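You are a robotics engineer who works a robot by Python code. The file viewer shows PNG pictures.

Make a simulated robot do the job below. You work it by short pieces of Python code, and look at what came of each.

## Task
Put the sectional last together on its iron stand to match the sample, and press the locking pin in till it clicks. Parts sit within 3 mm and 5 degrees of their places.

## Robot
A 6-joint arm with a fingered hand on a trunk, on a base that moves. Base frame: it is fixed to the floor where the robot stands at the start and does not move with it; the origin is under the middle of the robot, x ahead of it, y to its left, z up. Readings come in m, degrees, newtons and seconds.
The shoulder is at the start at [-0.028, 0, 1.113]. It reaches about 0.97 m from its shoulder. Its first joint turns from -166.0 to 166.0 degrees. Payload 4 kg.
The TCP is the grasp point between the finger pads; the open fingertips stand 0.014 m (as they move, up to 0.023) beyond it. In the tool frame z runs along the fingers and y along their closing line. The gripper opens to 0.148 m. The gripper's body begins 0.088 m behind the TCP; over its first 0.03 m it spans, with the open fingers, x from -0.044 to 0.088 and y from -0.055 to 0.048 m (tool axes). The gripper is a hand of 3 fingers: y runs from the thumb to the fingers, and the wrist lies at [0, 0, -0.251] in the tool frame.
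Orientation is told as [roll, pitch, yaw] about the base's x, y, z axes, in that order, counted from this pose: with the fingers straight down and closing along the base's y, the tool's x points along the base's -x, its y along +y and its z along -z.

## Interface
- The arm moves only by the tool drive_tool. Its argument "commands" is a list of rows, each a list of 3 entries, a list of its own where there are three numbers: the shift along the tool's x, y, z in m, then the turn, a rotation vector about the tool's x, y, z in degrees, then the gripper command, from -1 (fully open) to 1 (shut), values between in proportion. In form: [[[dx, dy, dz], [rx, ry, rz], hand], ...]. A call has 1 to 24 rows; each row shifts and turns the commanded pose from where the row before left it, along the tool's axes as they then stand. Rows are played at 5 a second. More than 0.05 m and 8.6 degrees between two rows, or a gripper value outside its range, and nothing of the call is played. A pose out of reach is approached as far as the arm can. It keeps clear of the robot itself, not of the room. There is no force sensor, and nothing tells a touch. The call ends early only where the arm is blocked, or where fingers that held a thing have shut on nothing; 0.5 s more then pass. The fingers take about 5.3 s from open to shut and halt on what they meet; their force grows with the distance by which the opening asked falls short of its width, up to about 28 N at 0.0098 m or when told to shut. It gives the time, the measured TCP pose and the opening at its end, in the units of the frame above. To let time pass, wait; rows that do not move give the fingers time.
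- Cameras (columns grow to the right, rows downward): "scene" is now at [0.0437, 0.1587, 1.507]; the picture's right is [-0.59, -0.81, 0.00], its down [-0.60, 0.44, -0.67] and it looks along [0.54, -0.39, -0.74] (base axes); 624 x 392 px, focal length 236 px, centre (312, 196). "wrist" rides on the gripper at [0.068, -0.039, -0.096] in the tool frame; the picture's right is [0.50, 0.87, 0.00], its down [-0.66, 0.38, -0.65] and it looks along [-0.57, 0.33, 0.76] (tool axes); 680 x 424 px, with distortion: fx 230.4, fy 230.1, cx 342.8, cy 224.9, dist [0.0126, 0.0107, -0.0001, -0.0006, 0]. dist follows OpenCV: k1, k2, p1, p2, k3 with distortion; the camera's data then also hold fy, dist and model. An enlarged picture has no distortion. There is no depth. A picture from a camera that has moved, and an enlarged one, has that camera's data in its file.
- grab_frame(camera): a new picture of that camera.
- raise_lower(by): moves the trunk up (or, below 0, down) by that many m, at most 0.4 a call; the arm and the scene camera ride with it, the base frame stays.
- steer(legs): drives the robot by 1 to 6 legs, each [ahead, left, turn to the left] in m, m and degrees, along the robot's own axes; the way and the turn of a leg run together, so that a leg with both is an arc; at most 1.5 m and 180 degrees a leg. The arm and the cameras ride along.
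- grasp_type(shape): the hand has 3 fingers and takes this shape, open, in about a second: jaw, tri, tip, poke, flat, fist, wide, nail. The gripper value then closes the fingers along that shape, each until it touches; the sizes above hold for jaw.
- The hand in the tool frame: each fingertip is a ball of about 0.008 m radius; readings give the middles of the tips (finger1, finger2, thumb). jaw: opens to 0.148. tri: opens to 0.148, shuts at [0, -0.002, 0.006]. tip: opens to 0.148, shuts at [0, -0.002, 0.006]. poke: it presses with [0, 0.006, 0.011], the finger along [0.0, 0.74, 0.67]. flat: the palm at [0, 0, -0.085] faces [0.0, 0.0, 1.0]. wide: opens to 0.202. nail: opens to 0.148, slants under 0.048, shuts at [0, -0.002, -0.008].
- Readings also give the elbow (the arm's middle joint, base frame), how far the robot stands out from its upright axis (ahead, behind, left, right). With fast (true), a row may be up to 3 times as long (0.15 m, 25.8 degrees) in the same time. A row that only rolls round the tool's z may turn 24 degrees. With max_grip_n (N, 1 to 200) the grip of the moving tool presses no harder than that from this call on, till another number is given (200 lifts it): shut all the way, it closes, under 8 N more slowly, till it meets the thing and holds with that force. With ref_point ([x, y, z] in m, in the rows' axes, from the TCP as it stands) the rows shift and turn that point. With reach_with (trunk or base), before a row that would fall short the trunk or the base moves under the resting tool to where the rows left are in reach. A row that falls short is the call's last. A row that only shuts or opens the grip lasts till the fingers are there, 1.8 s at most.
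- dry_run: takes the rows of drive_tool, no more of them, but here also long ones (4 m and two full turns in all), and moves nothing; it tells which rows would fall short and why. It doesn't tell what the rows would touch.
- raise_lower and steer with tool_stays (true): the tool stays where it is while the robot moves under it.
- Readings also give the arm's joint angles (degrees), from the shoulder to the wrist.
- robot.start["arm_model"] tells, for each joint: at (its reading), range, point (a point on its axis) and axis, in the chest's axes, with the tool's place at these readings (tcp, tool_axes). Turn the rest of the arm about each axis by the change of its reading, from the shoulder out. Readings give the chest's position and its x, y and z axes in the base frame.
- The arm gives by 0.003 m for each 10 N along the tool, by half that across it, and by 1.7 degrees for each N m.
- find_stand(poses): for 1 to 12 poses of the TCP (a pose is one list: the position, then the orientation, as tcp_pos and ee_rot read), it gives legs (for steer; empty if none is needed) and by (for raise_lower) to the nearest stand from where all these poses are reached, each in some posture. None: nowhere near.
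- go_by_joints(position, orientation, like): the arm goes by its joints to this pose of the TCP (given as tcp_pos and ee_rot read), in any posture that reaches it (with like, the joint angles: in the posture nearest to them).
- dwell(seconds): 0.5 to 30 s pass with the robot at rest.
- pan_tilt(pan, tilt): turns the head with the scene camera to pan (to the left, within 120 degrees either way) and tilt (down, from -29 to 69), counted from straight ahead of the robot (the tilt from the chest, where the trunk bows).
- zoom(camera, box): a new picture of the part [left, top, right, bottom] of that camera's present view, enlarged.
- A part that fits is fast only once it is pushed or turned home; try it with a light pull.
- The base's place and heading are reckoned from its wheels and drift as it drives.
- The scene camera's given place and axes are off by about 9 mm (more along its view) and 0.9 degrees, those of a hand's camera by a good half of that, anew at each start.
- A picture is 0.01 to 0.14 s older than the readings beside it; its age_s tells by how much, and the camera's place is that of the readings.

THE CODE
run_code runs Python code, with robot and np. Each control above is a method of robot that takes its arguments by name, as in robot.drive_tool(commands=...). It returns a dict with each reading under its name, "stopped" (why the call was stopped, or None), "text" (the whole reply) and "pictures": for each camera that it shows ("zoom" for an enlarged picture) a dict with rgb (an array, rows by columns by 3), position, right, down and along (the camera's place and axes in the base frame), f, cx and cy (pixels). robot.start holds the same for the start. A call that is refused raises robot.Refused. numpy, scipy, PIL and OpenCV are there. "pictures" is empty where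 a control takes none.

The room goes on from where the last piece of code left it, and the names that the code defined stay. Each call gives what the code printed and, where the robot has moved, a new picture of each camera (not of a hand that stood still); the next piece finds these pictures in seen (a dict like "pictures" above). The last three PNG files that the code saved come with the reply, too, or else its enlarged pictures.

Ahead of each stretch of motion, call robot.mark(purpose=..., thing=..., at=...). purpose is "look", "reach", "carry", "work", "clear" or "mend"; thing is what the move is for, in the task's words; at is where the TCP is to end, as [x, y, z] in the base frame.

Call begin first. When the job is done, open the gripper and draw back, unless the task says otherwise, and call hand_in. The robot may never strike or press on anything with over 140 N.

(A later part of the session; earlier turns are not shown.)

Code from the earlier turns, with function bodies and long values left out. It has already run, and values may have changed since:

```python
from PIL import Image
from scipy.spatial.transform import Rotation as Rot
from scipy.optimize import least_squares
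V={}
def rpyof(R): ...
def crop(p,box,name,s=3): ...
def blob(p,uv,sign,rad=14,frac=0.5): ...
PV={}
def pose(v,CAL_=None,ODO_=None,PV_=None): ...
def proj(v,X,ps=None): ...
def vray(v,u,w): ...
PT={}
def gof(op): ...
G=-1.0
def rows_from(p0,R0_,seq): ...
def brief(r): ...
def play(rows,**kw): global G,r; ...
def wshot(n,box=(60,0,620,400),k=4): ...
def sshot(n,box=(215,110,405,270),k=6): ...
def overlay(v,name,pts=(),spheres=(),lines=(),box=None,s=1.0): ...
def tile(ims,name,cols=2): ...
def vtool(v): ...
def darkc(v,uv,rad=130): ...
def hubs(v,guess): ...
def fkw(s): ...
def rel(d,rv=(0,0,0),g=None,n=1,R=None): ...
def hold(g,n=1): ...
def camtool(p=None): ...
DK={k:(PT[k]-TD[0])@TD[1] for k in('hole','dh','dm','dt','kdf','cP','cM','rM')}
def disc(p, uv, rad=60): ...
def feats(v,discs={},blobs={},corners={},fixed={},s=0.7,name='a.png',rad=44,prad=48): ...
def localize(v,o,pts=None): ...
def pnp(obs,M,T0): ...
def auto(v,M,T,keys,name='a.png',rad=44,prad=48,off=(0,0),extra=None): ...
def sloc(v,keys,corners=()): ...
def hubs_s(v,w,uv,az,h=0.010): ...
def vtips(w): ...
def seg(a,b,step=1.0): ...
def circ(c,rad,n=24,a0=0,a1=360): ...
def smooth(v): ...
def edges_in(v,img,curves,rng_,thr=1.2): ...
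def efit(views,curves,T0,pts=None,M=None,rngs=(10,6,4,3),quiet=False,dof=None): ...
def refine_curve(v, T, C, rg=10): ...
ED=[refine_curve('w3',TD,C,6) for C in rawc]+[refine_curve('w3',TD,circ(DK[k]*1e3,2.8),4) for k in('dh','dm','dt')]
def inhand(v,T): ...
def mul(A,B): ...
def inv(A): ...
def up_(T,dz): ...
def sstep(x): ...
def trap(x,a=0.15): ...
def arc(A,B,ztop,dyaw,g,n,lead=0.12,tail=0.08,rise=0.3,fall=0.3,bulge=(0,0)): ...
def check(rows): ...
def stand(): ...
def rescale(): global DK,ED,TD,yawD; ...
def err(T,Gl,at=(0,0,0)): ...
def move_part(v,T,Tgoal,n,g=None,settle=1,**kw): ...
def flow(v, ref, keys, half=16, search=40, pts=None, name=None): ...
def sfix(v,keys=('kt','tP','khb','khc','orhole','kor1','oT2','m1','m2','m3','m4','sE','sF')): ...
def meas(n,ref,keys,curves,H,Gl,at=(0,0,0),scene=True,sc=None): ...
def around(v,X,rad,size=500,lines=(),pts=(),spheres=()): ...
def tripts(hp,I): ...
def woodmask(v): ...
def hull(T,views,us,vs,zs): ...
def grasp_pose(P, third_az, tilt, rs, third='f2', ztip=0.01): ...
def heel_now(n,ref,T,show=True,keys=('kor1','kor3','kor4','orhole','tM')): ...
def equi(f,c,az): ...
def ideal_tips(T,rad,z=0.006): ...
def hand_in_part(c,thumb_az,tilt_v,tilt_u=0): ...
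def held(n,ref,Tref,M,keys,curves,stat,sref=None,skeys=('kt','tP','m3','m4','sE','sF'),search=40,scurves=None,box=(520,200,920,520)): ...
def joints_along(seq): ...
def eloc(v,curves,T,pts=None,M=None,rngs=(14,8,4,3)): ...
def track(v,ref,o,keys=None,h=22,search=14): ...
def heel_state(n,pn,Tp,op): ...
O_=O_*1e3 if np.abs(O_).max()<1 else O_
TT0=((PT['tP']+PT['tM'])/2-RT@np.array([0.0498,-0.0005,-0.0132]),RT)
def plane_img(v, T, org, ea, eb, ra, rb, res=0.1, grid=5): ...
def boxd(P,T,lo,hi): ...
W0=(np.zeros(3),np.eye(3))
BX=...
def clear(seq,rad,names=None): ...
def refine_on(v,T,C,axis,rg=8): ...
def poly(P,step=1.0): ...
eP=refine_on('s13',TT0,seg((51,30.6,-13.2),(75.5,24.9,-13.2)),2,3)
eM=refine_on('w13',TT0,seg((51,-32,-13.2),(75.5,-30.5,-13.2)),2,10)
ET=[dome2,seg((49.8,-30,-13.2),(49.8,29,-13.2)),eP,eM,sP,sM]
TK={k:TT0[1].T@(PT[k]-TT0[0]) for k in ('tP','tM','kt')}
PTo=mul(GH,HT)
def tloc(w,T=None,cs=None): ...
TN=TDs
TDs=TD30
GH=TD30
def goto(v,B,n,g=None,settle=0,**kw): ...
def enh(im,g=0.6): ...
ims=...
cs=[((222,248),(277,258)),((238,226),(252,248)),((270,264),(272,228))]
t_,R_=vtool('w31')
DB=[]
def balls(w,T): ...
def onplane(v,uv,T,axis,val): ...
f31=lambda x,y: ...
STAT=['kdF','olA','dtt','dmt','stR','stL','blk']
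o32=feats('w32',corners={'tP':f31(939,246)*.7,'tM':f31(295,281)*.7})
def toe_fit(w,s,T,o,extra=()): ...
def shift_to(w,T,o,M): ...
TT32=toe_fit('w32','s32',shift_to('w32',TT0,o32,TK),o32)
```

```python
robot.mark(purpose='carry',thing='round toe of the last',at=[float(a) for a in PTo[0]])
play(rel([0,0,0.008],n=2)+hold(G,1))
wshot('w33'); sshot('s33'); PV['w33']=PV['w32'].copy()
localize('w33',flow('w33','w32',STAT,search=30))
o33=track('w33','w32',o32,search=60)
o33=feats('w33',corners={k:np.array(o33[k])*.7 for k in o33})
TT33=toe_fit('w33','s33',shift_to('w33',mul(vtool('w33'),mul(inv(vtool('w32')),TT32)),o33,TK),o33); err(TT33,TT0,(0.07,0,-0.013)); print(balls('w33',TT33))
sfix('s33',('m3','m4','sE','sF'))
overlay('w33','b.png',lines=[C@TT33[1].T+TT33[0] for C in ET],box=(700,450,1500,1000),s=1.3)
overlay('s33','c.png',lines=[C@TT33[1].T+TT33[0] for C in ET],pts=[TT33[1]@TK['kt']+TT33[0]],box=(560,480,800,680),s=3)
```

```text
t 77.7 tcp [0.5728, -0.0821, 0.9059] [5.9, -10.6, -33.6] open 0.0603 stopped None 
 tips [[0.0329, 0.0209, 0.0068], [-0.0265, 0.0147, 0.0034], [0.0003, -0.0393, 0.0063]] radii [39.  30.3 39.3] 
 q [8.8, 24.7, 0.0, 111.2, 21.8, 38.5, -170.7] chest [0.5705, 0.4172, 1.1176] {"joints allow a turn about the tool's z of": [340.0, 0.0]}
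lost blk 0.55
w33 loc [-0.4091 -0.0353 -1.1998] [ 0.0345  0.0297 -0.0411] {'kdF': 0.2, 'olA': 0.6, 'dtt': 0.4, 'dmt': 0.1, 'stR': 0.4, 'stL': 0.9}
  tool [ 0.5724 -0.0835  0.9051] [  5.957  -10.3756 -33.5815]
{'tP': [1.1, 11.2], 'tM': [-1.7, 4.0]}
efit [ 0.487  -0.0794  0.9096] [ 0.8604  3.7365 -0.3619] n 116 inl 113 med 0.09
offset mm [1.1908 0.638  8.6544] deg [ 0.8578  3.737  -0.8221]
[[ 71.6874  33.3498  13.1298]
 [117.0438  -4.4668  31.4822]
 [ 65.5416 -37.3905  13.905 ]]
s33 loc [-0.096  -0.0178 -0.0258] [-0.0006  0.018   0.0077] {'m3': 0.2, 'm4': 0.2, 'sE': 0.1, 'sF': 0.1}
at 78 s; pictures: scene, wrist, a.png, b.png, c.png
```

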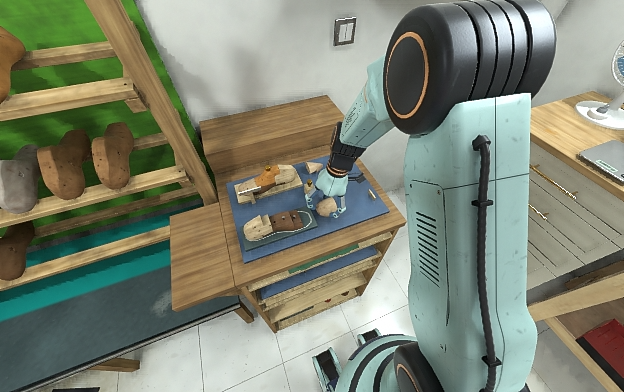

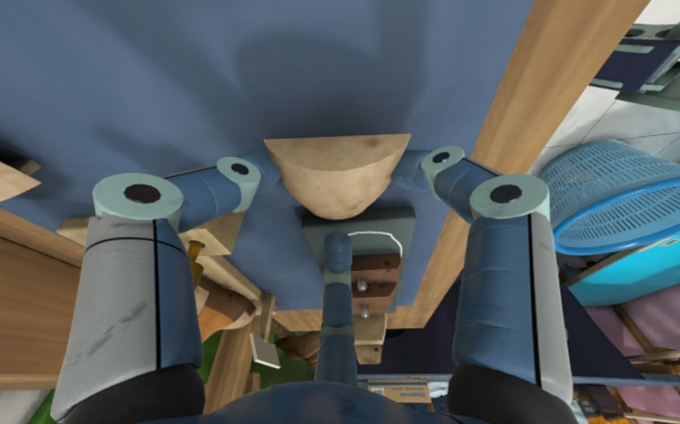

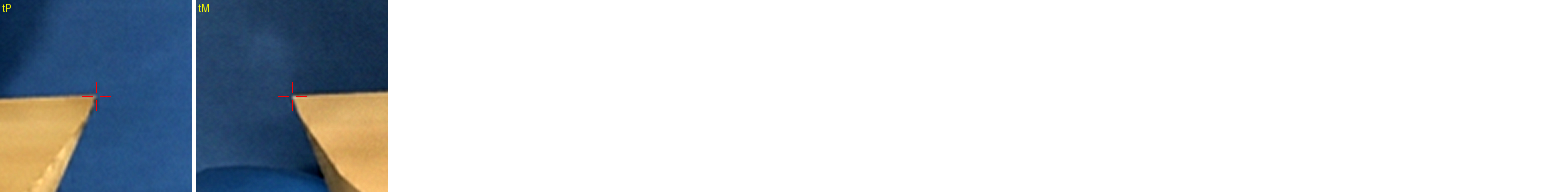

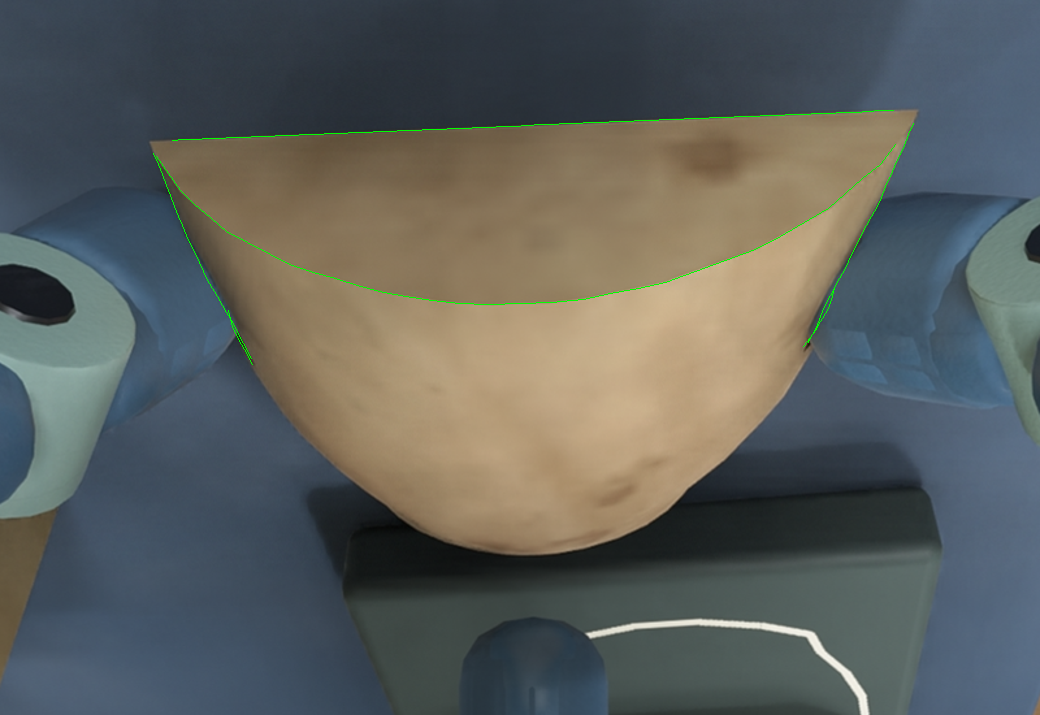

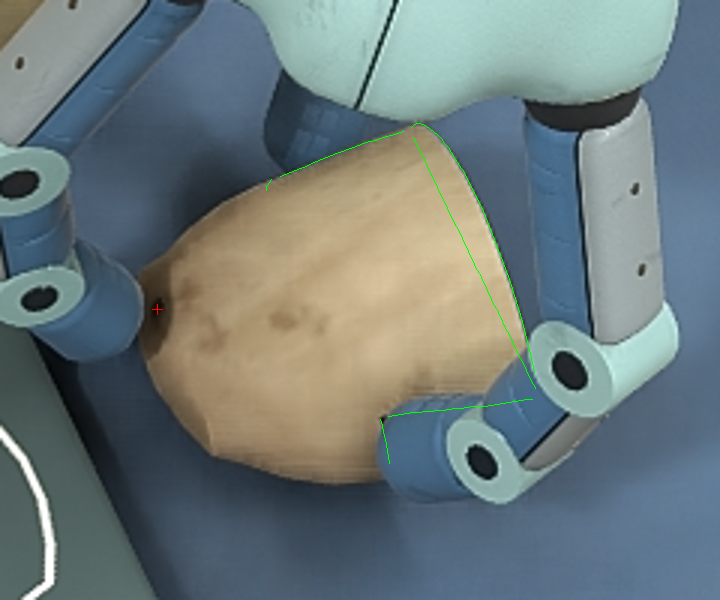

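```python
r=robot.dwell(seconds=1.0); brief(r)
def toe_held(n,pn,Tp,op,stat=STAT,search=60):
    w,wp='w%d'%n,'w%d'%pn; wshot(w); PV[w]=PV[wp].copy()
    if stat: localize(w,flow(w,wp,stat,search=30))
    o=track(w,wp,op,search=search); o=feats(w,corners={k:np.array(o[k])*.7 for k in o})
    T=toe_fit(w,None,shift_to(w,mul(vtool(w),mul(inv(vtool(wp)),Tp)),o,TK),o); print(balls(w,T)); inhand(w,T)
    overlay(w,'b.png',lines=[C@T[1].T+T[0] for C in ET],box=(700,450,1500,1000),s=1.0); return T,o
inhand('w33',TT33)
TT34,o34=toe_held(34,33,TT33,o33); err(TT34,TT0,(0.07,0,-0.013))
```

```text
t 78.7 tcp [0.5728, -0.0822, 0.9058] [5.9, -10.6, -33.6] open 0.0593 stopped None 
 tips [[0.0329, 0.0209, 0.0068], [-0.0265, 0.0147, 0.0034], [0.0003, -0.0393, 0.0063]] radii [39.  30.3 39.3] 
 q [8.8, 24.7, 0.0, 111.2, 21.8, 38.5, -170.7] chest [0.5705, 0.4172, 1.1176] {}
in hand [ 71.4291 -41.7562 -22.1989] [ 1.5336 15.666  32.7923]
w34 loc [-0.6917 -0.0884 -0.8387] [-0.0258  0.0834 -0.0185] {'kdF': 0.1, 'olA': 0.3, 'dtt': 0.2, 'dmt': 0.2, 'stR': 0.3, 'stL': 1.0, 'blk': 0.9}
  tool [ 0.5722 -0.0836  0.9053] [  5.8772 -10.3708 -33.5428]
{'tP': [1.3, 4.3], 'tM': [1.0, 0.8]}
efit [ 0.4872 -0.0792  0.9111] [ 0.9656  4.8706 -0.5861] n 115 inl 110 med 0.08
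[[ 71.4434  33.3068  13.1928]
 [116.6149  -4.2426  32.5239]
 [ 65.6034 -37.458   14.0855]]
in hand [ 70.9978 -41.14   -23.2355] [ 1.6536 16.7559 32.5526]
offset mm [1.0584 0.563  8.7084] deg [ 0.9716  4.8692 -1.0589]
at 79 s; pictures: scene, wrist, a.png, b.png
```

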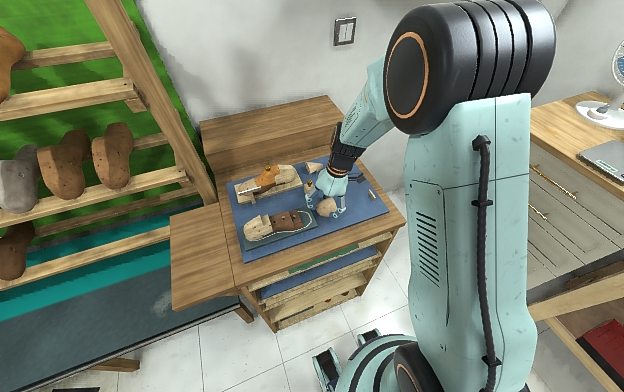

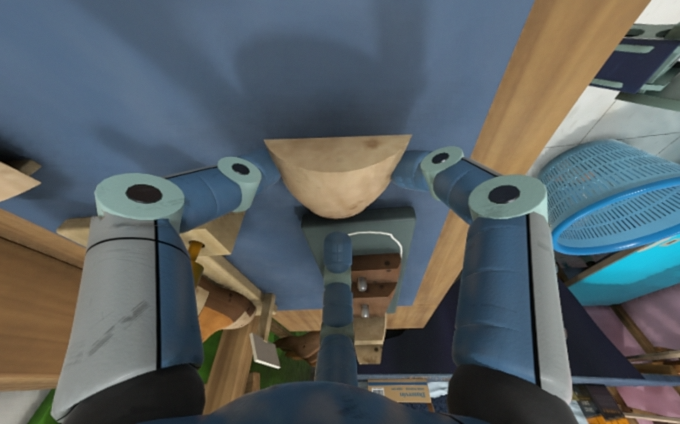

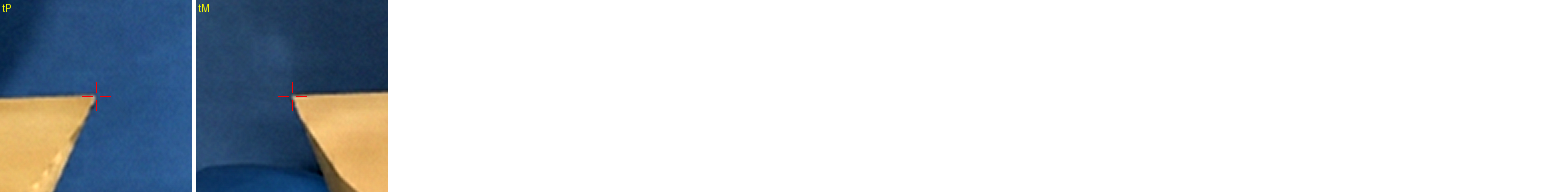

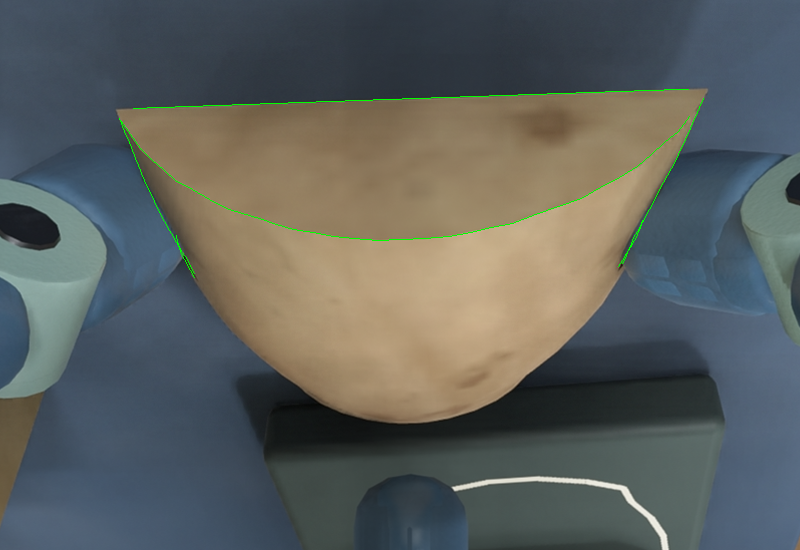

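```python
def boxlines(T,lo,hi):
    c=np.array([[x,y,z] for x in (lo[0],hi[0]) for y in (lo[1],hi[1]) for z in (lo[2],hi[2])])*1e-3@T[1].T+T[0]
    return [c[[i,j]] for i in range(8) for j in range(i) if bin(i^j).count('1')==1]
ims=[]
for n in (25,30,9,13,21,3):
    Tc=pose('w%d'%n); ims.append(around('s%d'%n,Tc[0],0.045,size=450,lines=boxlines(Tc,(-13,-13,-20),(13,13,0)),pts=[Tc[0]]))
tile(ims,'a.png',3)
```

```text
at 79 s; pictures: a.png
```

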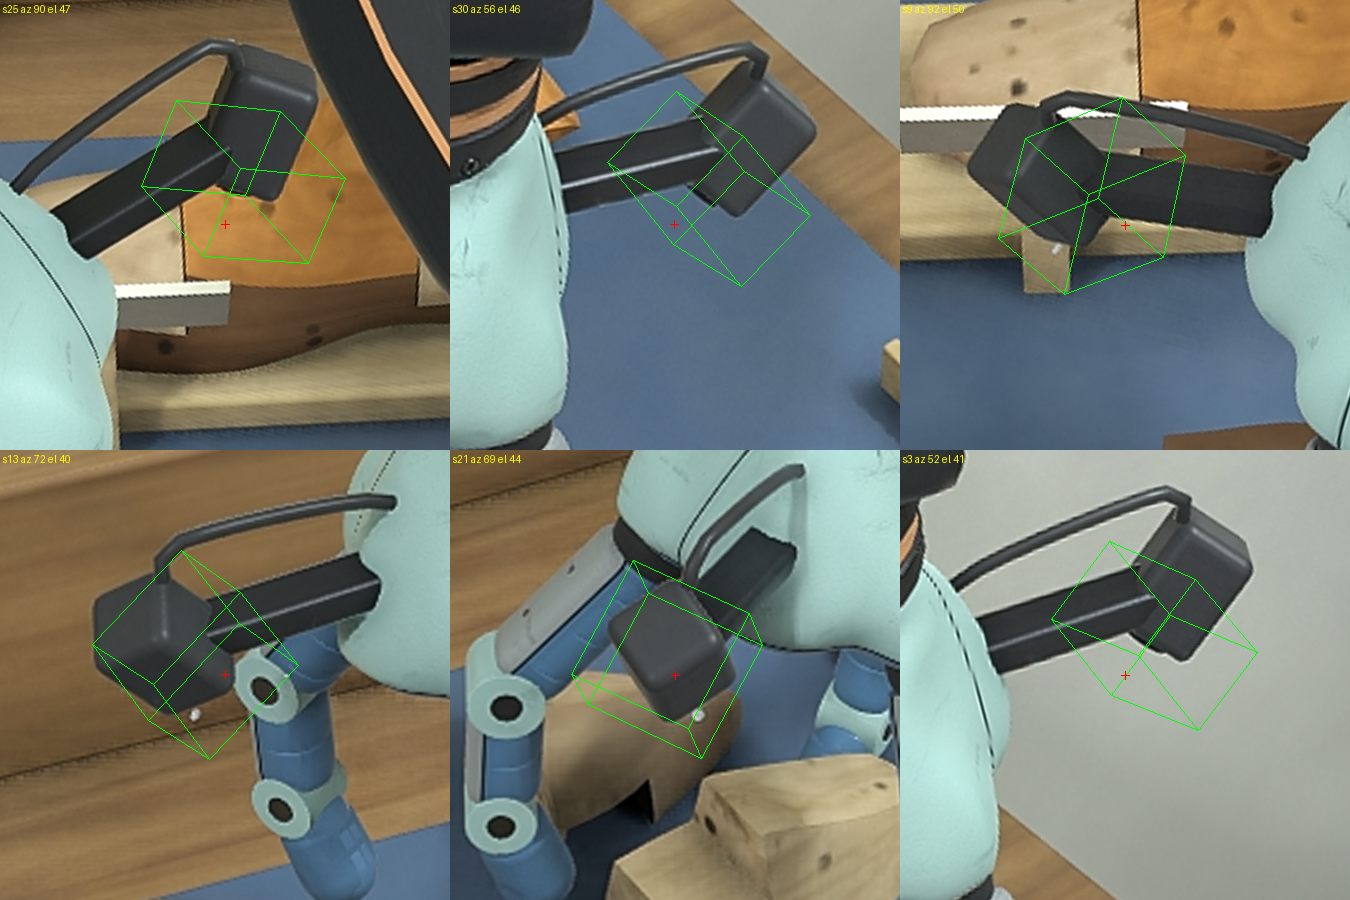

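```python
AX=np.array([0.0685,0,0.0136-0.0283])
def pitched(T,deg):
    Q=Rot.from_euler('y',deg,degrees=True).as_matrix(); return mul(T,(AX-Q@AX,Q))
A=vtool('w34'); Hin=mul(inv(pitched(TT34,4.5)),A)
Bf=mul(GH,Hin); B=(Bf[0]+np.array([-0.002,0,0.018]),Bf[1]); print(B[0],rpyof(B[1]))
gH=gof(0.053)
seq=arc(A,B,B[0][2]+0.007,-176,gH,17,lead=0.10,tail=0.0,rise=0.3,fall=0.25)
clear(seq,0.039); rows=rows_from(*A,seq); check(rows); Q=joints_along(seq)
TP=np.vstack([C for C in ET]+[np.c_[O_[O_[:,0]>77],np.full((O_[:,0]>77).sum(),-28.3)]*1e-3])
for k in ('stand','dark','darkf','block','pin'):
    print(k,np.round([boxd(TP@mul(s_[:2],inv(Hin))[1].T+mul(s_[:2],inv(Hin))[0],*BX[k]).min() for s_ in seq],0))
print(np.round(np.abs(np.diff(Q,axis=0)).max(0),1))
```

```text
[ 0.6472 -0.0666  0.9317] [ 10.387  -18.7208 149.6947]
{'heel': (21.9, 16), 'ledge': (36.6, 16), 'dark': (13.1, 13), 'dm': (21.8, 11), 'darkf': (-2.5, 16), 'stand': (14.7, 0), 'pin': (32.6, 8), 'block': (31.5, 0), 'sample': (41.7, 8)}
17 rows; max step 0.00992988342444743 max turn 13.523907011775808
min [ -18.2   15.1    0.   107.6  -32.4   24.8 -170.1    0. ] max [  8.811  25.009   0.    121.025  21.111  51.51   69.868   0.   ] end [-18.2  25.    0.  107.6 -29.1  51.5  69.9   0. ]
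stand [15. 15. 16. 19. 21. 20. 20. 20. 20. 21. 21. 21. 22. 22. 20. 19. 18.]
dark [90. 89. 87. 82. 75. 69. 63. 54. 45. 34. 24. 17. 13. 10.  8.  6.  5.]
darkf [63. 62. 60. 55. 48. 42. 36. 27. 18. 11.  5.  1. -1. -1.  0.  1.  2.]
block [38. 38. 39. 41. 44. 45. 47. 51. 53. 55. 56. 57. 58. 60. 63. 65. 65.]
pin [50. 48. 46. 48. 50. 51. 53. 57. 59. 61. 63. 65. 66. 68. 71. 73. 74.]
[ 3.   2.2  0.   2.7 10.6  4.6 25.5  0. ]
at 79 s; pictures: none, as the robot has not moved
```

```python
BX['darkf']=(GH,(50,-33,-28),(77,33,-13.2)); BX['dt']=(GH,(56,-4,-13),(65,4,-2.7))
seq=arc(A,B,B[0][2]+0.007,-176,gH,19,lead=0.10,tail=0.0,rise=0.3,fall=0.25)
clear(seq,0.039,['darkf','dt','dark']); rows=rows_from(*A,seq); check(rows)
m=min(boxd(TP@mul(s_[:2],inv(Hin))[1].T+mul(s_[:2],inv(Hin))[0],*BX[k]).min() for s_ in seq for k in ('darkf','dt','dark')); print(m); assert m>3
play(rows,fast=True,max_grip_n=11)
wshot('w35'); sshot('s35',(215,150,330,270))
TT35=mul(vtool('w35'),inv(Hin))
overlay('w35','a.png',lines=[C@TT35[1].T+TT35[0] for C in ET]+[C@TDs[1].T+TDs[0] for C in ED],s=0.7); crop(V['s35'],(0,0,690,720),'b.png',1.6)
```

```text
{'darkf': (7.7, 18), 'dt': (7.0, 12), 'dark': (13.0, 15)}
19 rows; max step 0.008893740355936066 max turn 12.100353973181052
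3.858792104731915
t 79.6 tcp [0.5736, -0.0824, 0.9217] [5.8, -10.6, -36.3] open 0.051 stopped stopped in row 3: the held thing left the tool; the commanded pose is now the measured one 
 tips [[0.0284, 0.0158, 0.0058], [-0.0281, 0.0156, 0.0053], [0.0003, -0.0343, 0.0057]] radii [32.5 32.1 34.3] 
 q [8.7, 22.4, 0.0, 111.6, 21.2, 39.6, -167.1] chest [0.5705, 0.4175, 1.1176] {"joints allow a turn about the tool's z of": [340.0, 0.0], 'stopped in row 3': 'the held thing left the tool; the commanded pose is now the measured one'}
at 80 s; pictures: scene, wrist, a.png, b.png
```

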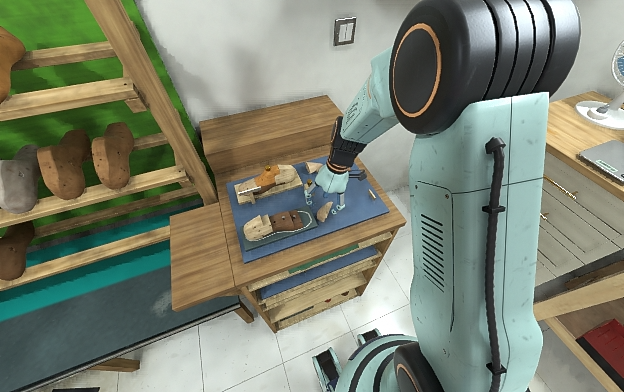

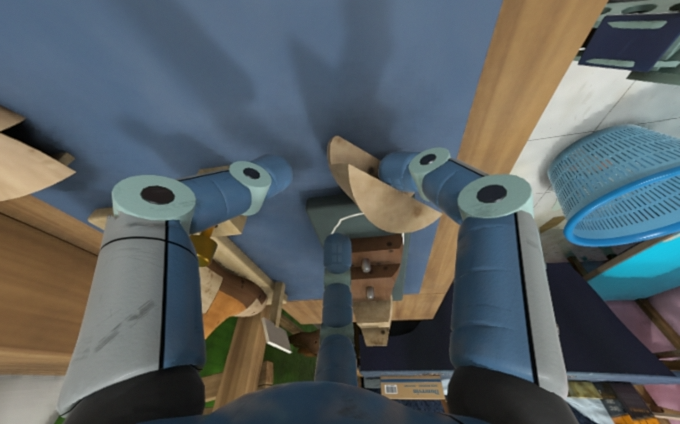

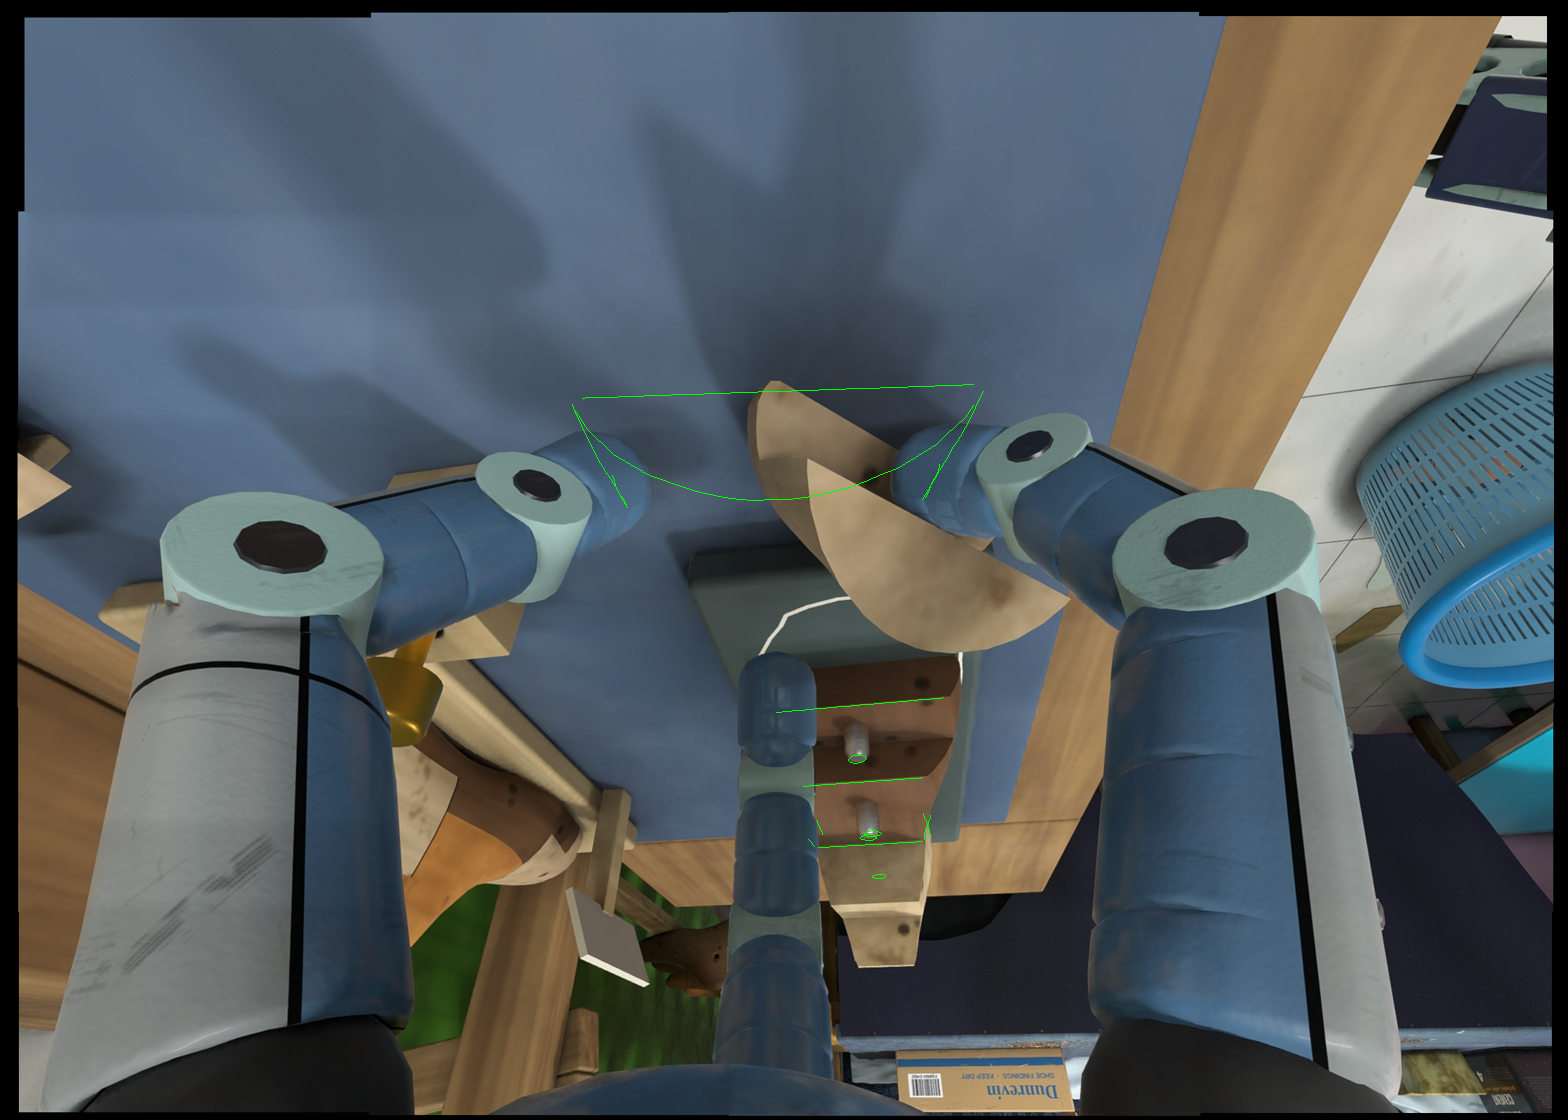

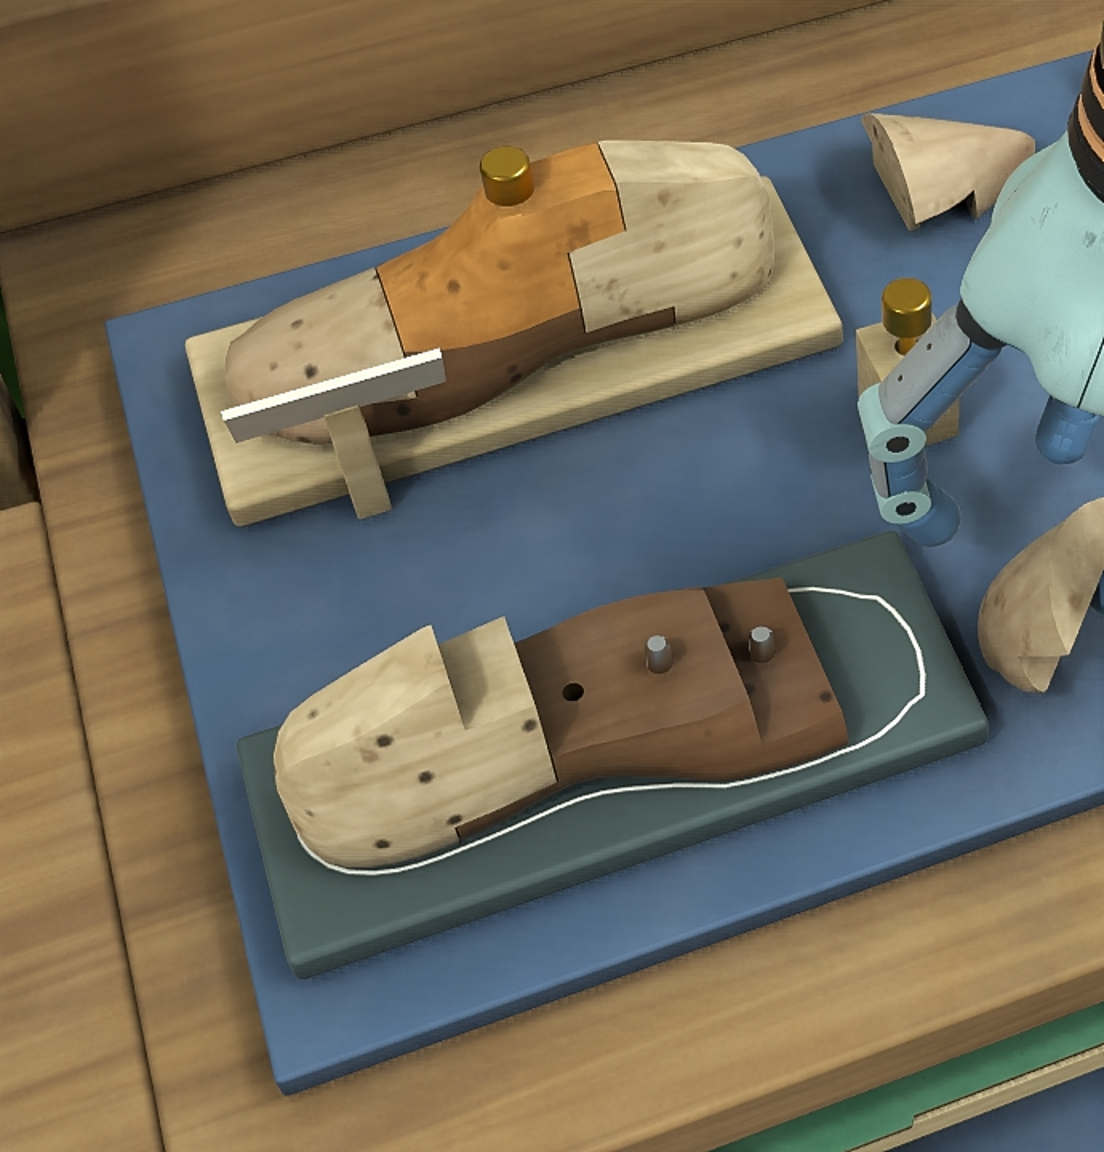

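```python
G=gH
wshot('w36'); sshot('s36'); sfix('s36',('m3','m4','sE','sF'))
localize('w36',flow('w36','w30',['kdF','dtt','dmt','stL'],search=30))
print(np.abs(V['w36']['rgb'][500:950,1050:1550].astype(float)-V['w35']['rgb'][500:950,1050:1550]).mean())
crop(V['w36'],(950,450,1650,1050),'a.png',1.8); crop(V['s36'],(540,440,840,700),'b.png',4)
```

```text
s36 loc [-0.0959 -0.0188 -0.0119] [-0.005   0.0184  0.0085] {'m3': 0.2, 'm4': 0.2, 'sE': 0.1, 'sF': 0.1}
w36 loc [-0.7603 -0.7616  0.3267] [-0.0537  0.0231  0.0211] {'kdF': 0.5, 'dtt': 0.4, 'dmt': 0.4, 'stL': 1.7}
  tool [ 0.5735 -0.0835  0.9222] [  5.7456 -10.4749 -36.3044]
4.092554074074074
at 80 s; pictures: a.png, b.png
```

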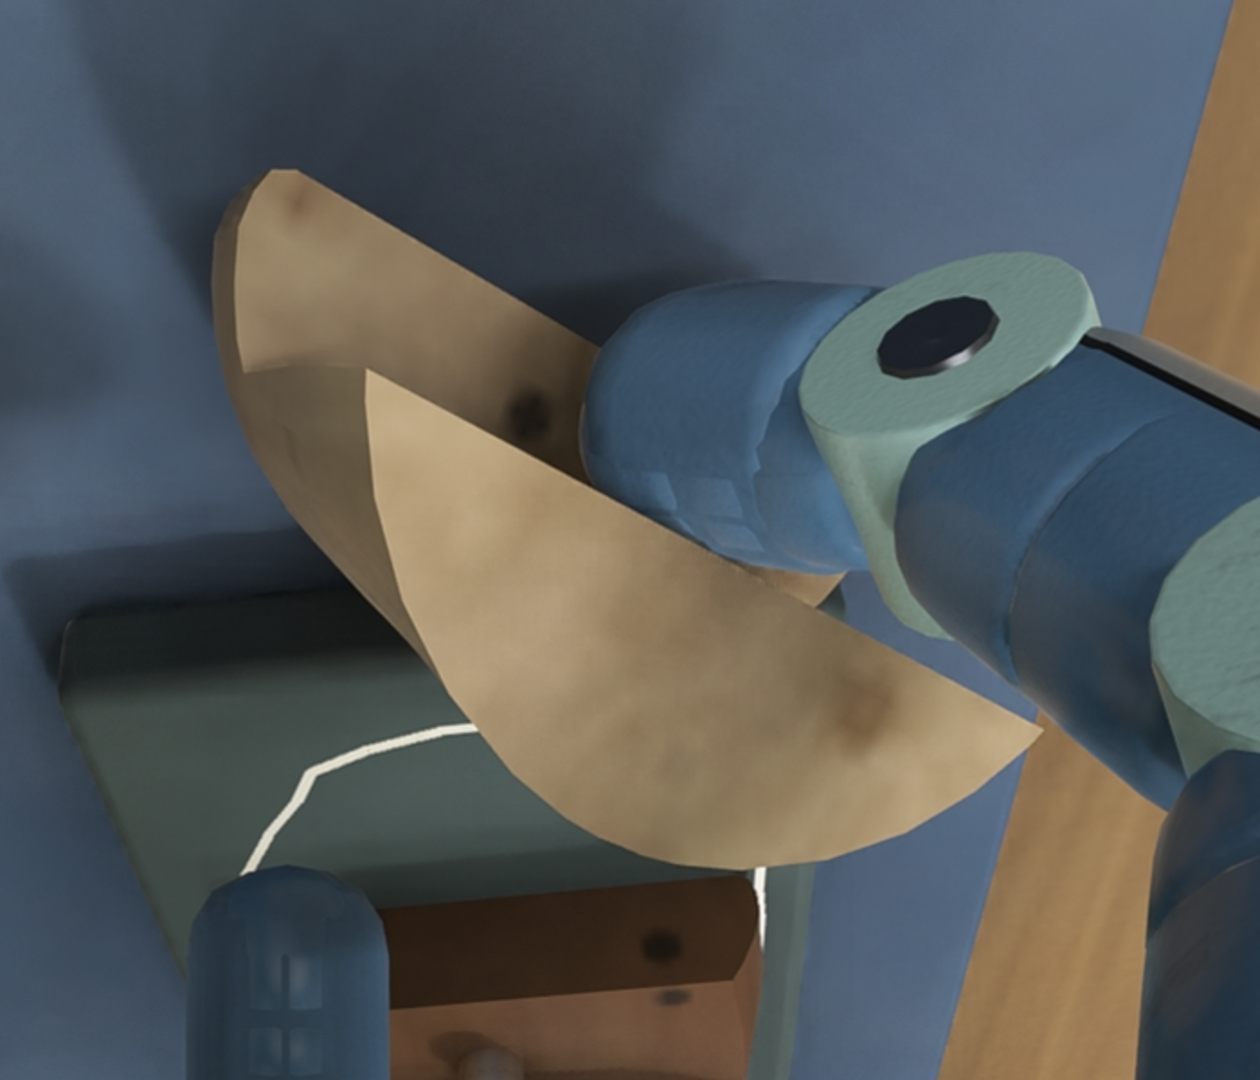

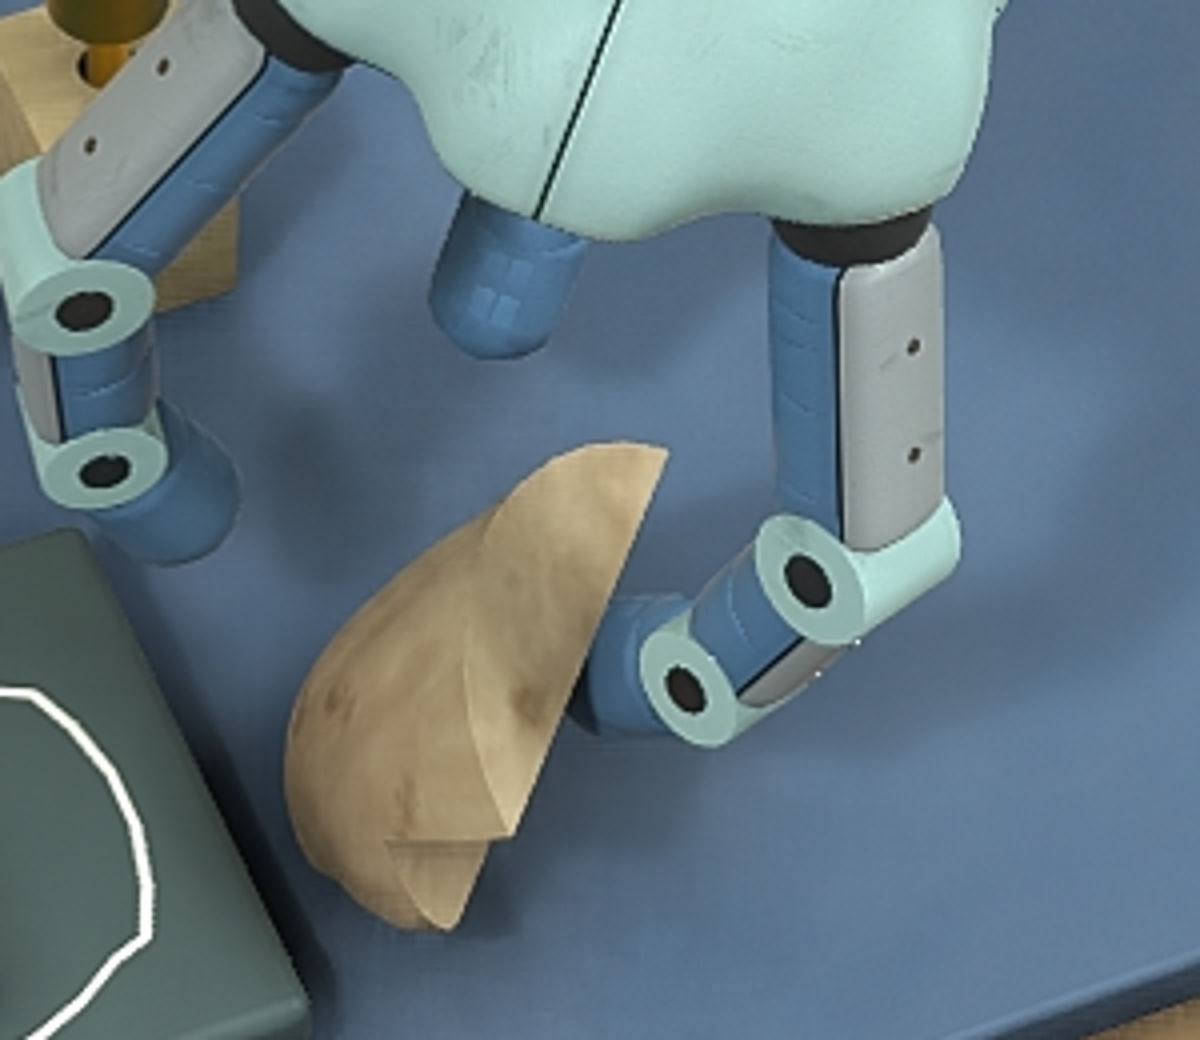

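```python
fw=lambda x,y:(950+x/1.8,450+y/1.8); fs=lambda x,y:(540+x/4,440+y/4)
TK['nM']=np.array([76.9,-30.2,-13.2])*1e-3; TK['nP']=np.array([76.9,24.7,-13.2])*1e-3
ob={'w36':{'tP':fw(1042,730),'tM':fw(366,369),'nM':fw(243,372),'ktr':fw(862,715)},'s36':{'tP':fs(512,836),'tM':fs(668,450),'nP':fs(387,843),'ktr':fs(525,705)}}
T0=(np.array([0.57,-0.06,0.97]),Rot.from_euler('yz',[60,-40],degrees=True).as_matrix())
T=pnp(ob,TK,T0)
TT36=efit(['w36'],ET[:2],T,pts=ob,M=TK,rngs=(5,3,3)); print(balls('w36',TT36))
print('nose etc',[np.round(TT36[1]@(np.array(p)*1e-3-[0,0,0.0283])+TT36[0],4) for p in [(111,-4,4),(78.6,-2,16),(49.8,0,15),(76.9,-30,0),(76.9,26,0),(104,-24,3),(104,15,3)]])
print(np.round(balls('w36',W0)-[0,0,28.3],1))
overlay('w36','a.png',lines=[C@TT36[1].T+TT36[0] for C in ET],box=(950,450,1650,1050),s=1.2)
```

```text
pnp [ 0.5482 -0.0343  0.9632] [ -0.4605  47.9931 -39.6756] {'tP': 0.3, 'tM': 0.5, 'nM': 1.6, 'ktr': 1.5, 'nP': 1.7}
efit [ 0.5475 -0.0342  0.9638] [ -0.566   47.7886 -39.7446] n 107 inl 96 med 0.20
[[ 55.7527  -5.1212   7.5243]
 [ 85.1499  -2.3441  58.0334]
 [ 77.2031 -56.0033  30.9437]]
nose etc [array([ 0.5883, -0.0736,  0.8653]), array([ 0.5797, -0.0638,  0.8973]), array([ 0.5655, -0.0494,  0.918 ]), array([ 0.5519, -0.0772,  0.888 ]), array([ 0.5874, -0.0339,  0.8877]), array([ 0.5714, -0.0856,  0.8699]), array([ 0.5961, -0.0555,  0.8697])]
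[[ 561.   -52.4  908.6]
 [ 607.1  -86.4  920.7]
 [ 553.4 -111.9  908.8]]
at 80 s; pictures: a.png
```

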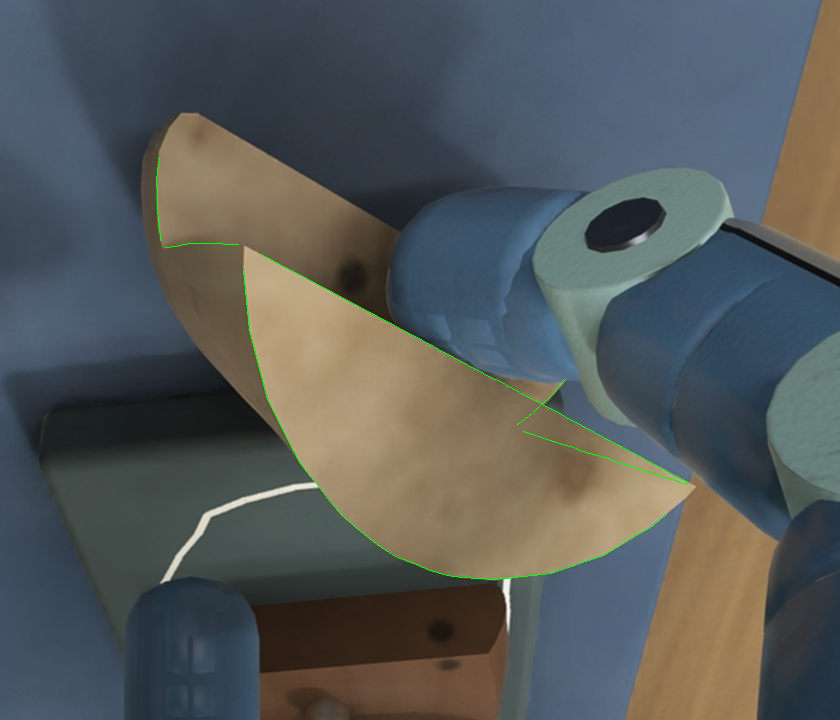

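```python
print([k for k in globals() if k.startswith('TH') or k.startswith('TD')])
for w,nm in [('w14','TH'),('w14','TH0'),('w15','TH15'),('w16','TH16'),('w17','TH17'),('w18','TH18'),('w19','TH19'),('w19','TH18'),('w20','TH20'),('w21','TH21'),('w22','TH22'),('w23','TH23'),('w24','TH24'),('w26','TH26')]:
    if nm in globals():
        T=globals()[nm]
        try: print(w,nm,np.round(T[0],4),np.round(Rot.from_matrix(T[1]).as_euler('xyz',degrees=True),1),np.round(balls(w,T),1).tolist())
        except Exception as e: print(nm,e)
ims=[Image.fromarray(V[k]['rgb']).crop((1280,500,1680,850)).resize((600,525)) for k in ['w32','w33','w34']]+[Image.fromarray(V[k]['rgb']).crop((560,540,960,890)).resize((600,525)) for k in ['w32','w33','w34']]
tile(ims,'a.png',3)
```

```text
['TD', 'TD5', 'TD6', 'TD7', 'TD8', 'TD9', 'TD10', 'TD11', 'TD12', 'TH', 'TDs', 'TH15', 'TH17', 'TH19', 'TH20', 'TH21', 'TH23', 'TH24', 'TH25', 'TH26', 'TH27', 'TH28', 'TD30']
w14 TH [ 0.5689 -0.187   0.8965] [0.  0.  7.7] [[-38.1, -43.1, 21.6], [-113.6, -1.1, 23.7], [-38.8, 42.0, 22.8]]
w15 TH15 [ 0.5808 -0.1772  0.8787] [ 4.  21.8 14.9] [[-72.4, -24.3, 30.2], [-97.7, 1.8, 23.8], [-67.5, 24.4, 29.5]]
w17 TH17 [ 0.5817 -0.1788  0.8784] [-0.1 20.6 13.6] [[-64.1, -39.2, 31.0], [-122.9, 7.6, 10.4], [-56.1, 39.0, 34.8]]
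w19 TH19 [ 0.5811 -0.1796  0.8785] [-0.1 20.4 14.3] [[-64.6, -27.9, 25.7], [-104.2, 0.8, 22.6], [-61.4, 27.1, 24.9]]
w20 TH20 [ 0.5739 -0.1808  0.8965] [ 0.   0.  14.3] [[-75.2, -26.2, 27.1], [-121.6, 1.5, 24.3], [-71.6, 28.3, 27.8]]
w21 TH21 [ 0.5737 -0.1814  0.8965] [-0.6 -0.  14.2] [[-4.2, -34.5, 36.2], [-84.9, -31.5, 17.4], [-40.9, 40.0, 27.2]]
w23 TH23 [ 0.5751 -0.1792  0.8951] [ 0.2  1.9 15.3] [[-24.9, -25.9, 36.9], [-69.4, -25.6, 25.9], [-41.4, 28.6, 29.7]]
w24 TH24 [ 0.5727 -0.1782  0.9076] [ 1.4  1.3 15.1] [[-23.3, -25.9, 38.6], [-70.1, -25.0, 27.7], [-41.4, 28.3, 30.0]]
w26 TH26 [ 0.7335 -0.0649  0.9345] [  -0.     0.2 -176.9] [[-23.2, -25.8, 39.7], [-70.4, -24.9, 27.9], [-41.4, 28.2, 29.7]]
at 80 s; pictures: a.png
```

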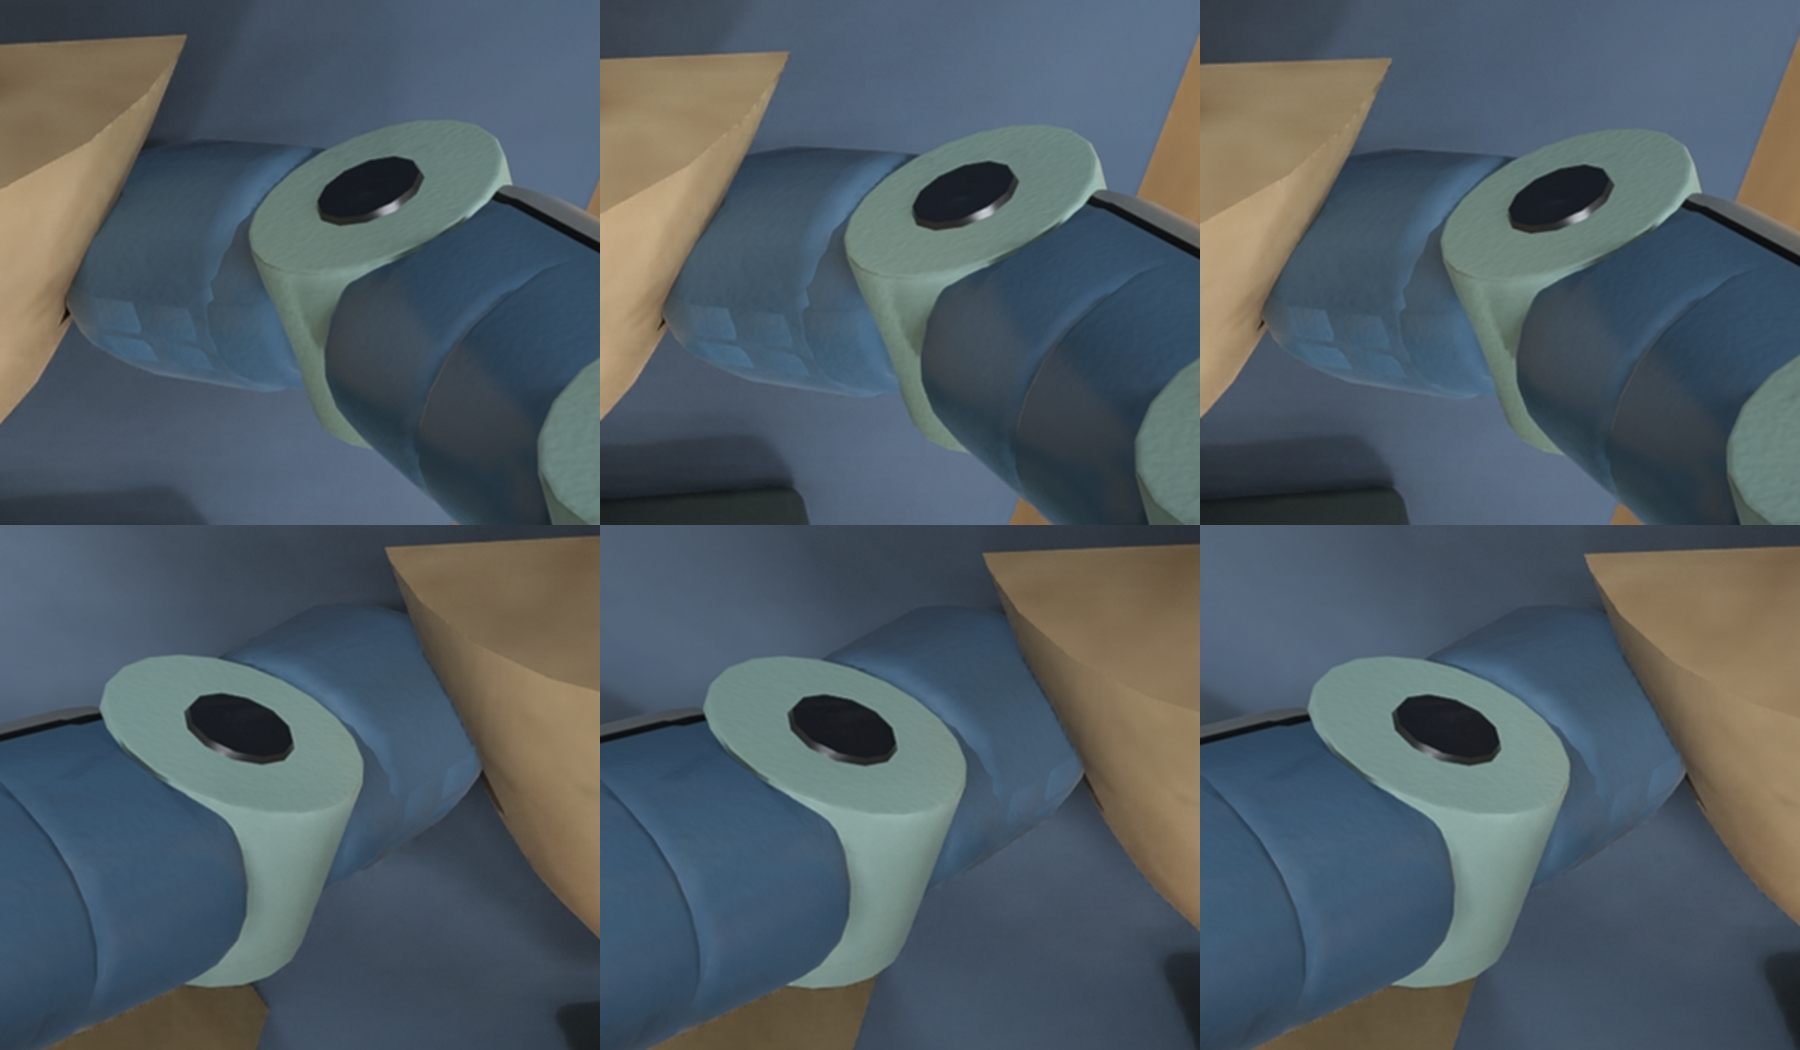

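```python
tile([plane_img('w36',TT36,(76.9,0,-28.3),(0,1,0),(0,0,1),(-38,-18),(-2,18),res=0.03,grid=2),plane_img('s36',TT36,(76.9,0,-28.3),(0,1,0),(0,0,1),(15,35),(-2,18),res=0.03,grid=2),
      plane_img('w31',TDs,(76.5,0,-28.3),(0,1,0),(0,0,1),(-38,-18),(-2,18),res=0.03,grid=2),plane_img('w30',TDs,(76.5,0,-28.3),(0,1,0),(0,0,1),(15,35),(-2,18),res=0.03,grid=2)],'a.png',2)
tile([plane_img(v,T_,(0,0,4.5-28.3),(1,0,0),(0,1,0),(65,115),(-42,38),res=0.1) for v,T_ in (('s13',TT0),('w13',TT0),('w36',TT36))],'b.png',3)
```

```text
at 80 s; pictures: a.png, b.png
```

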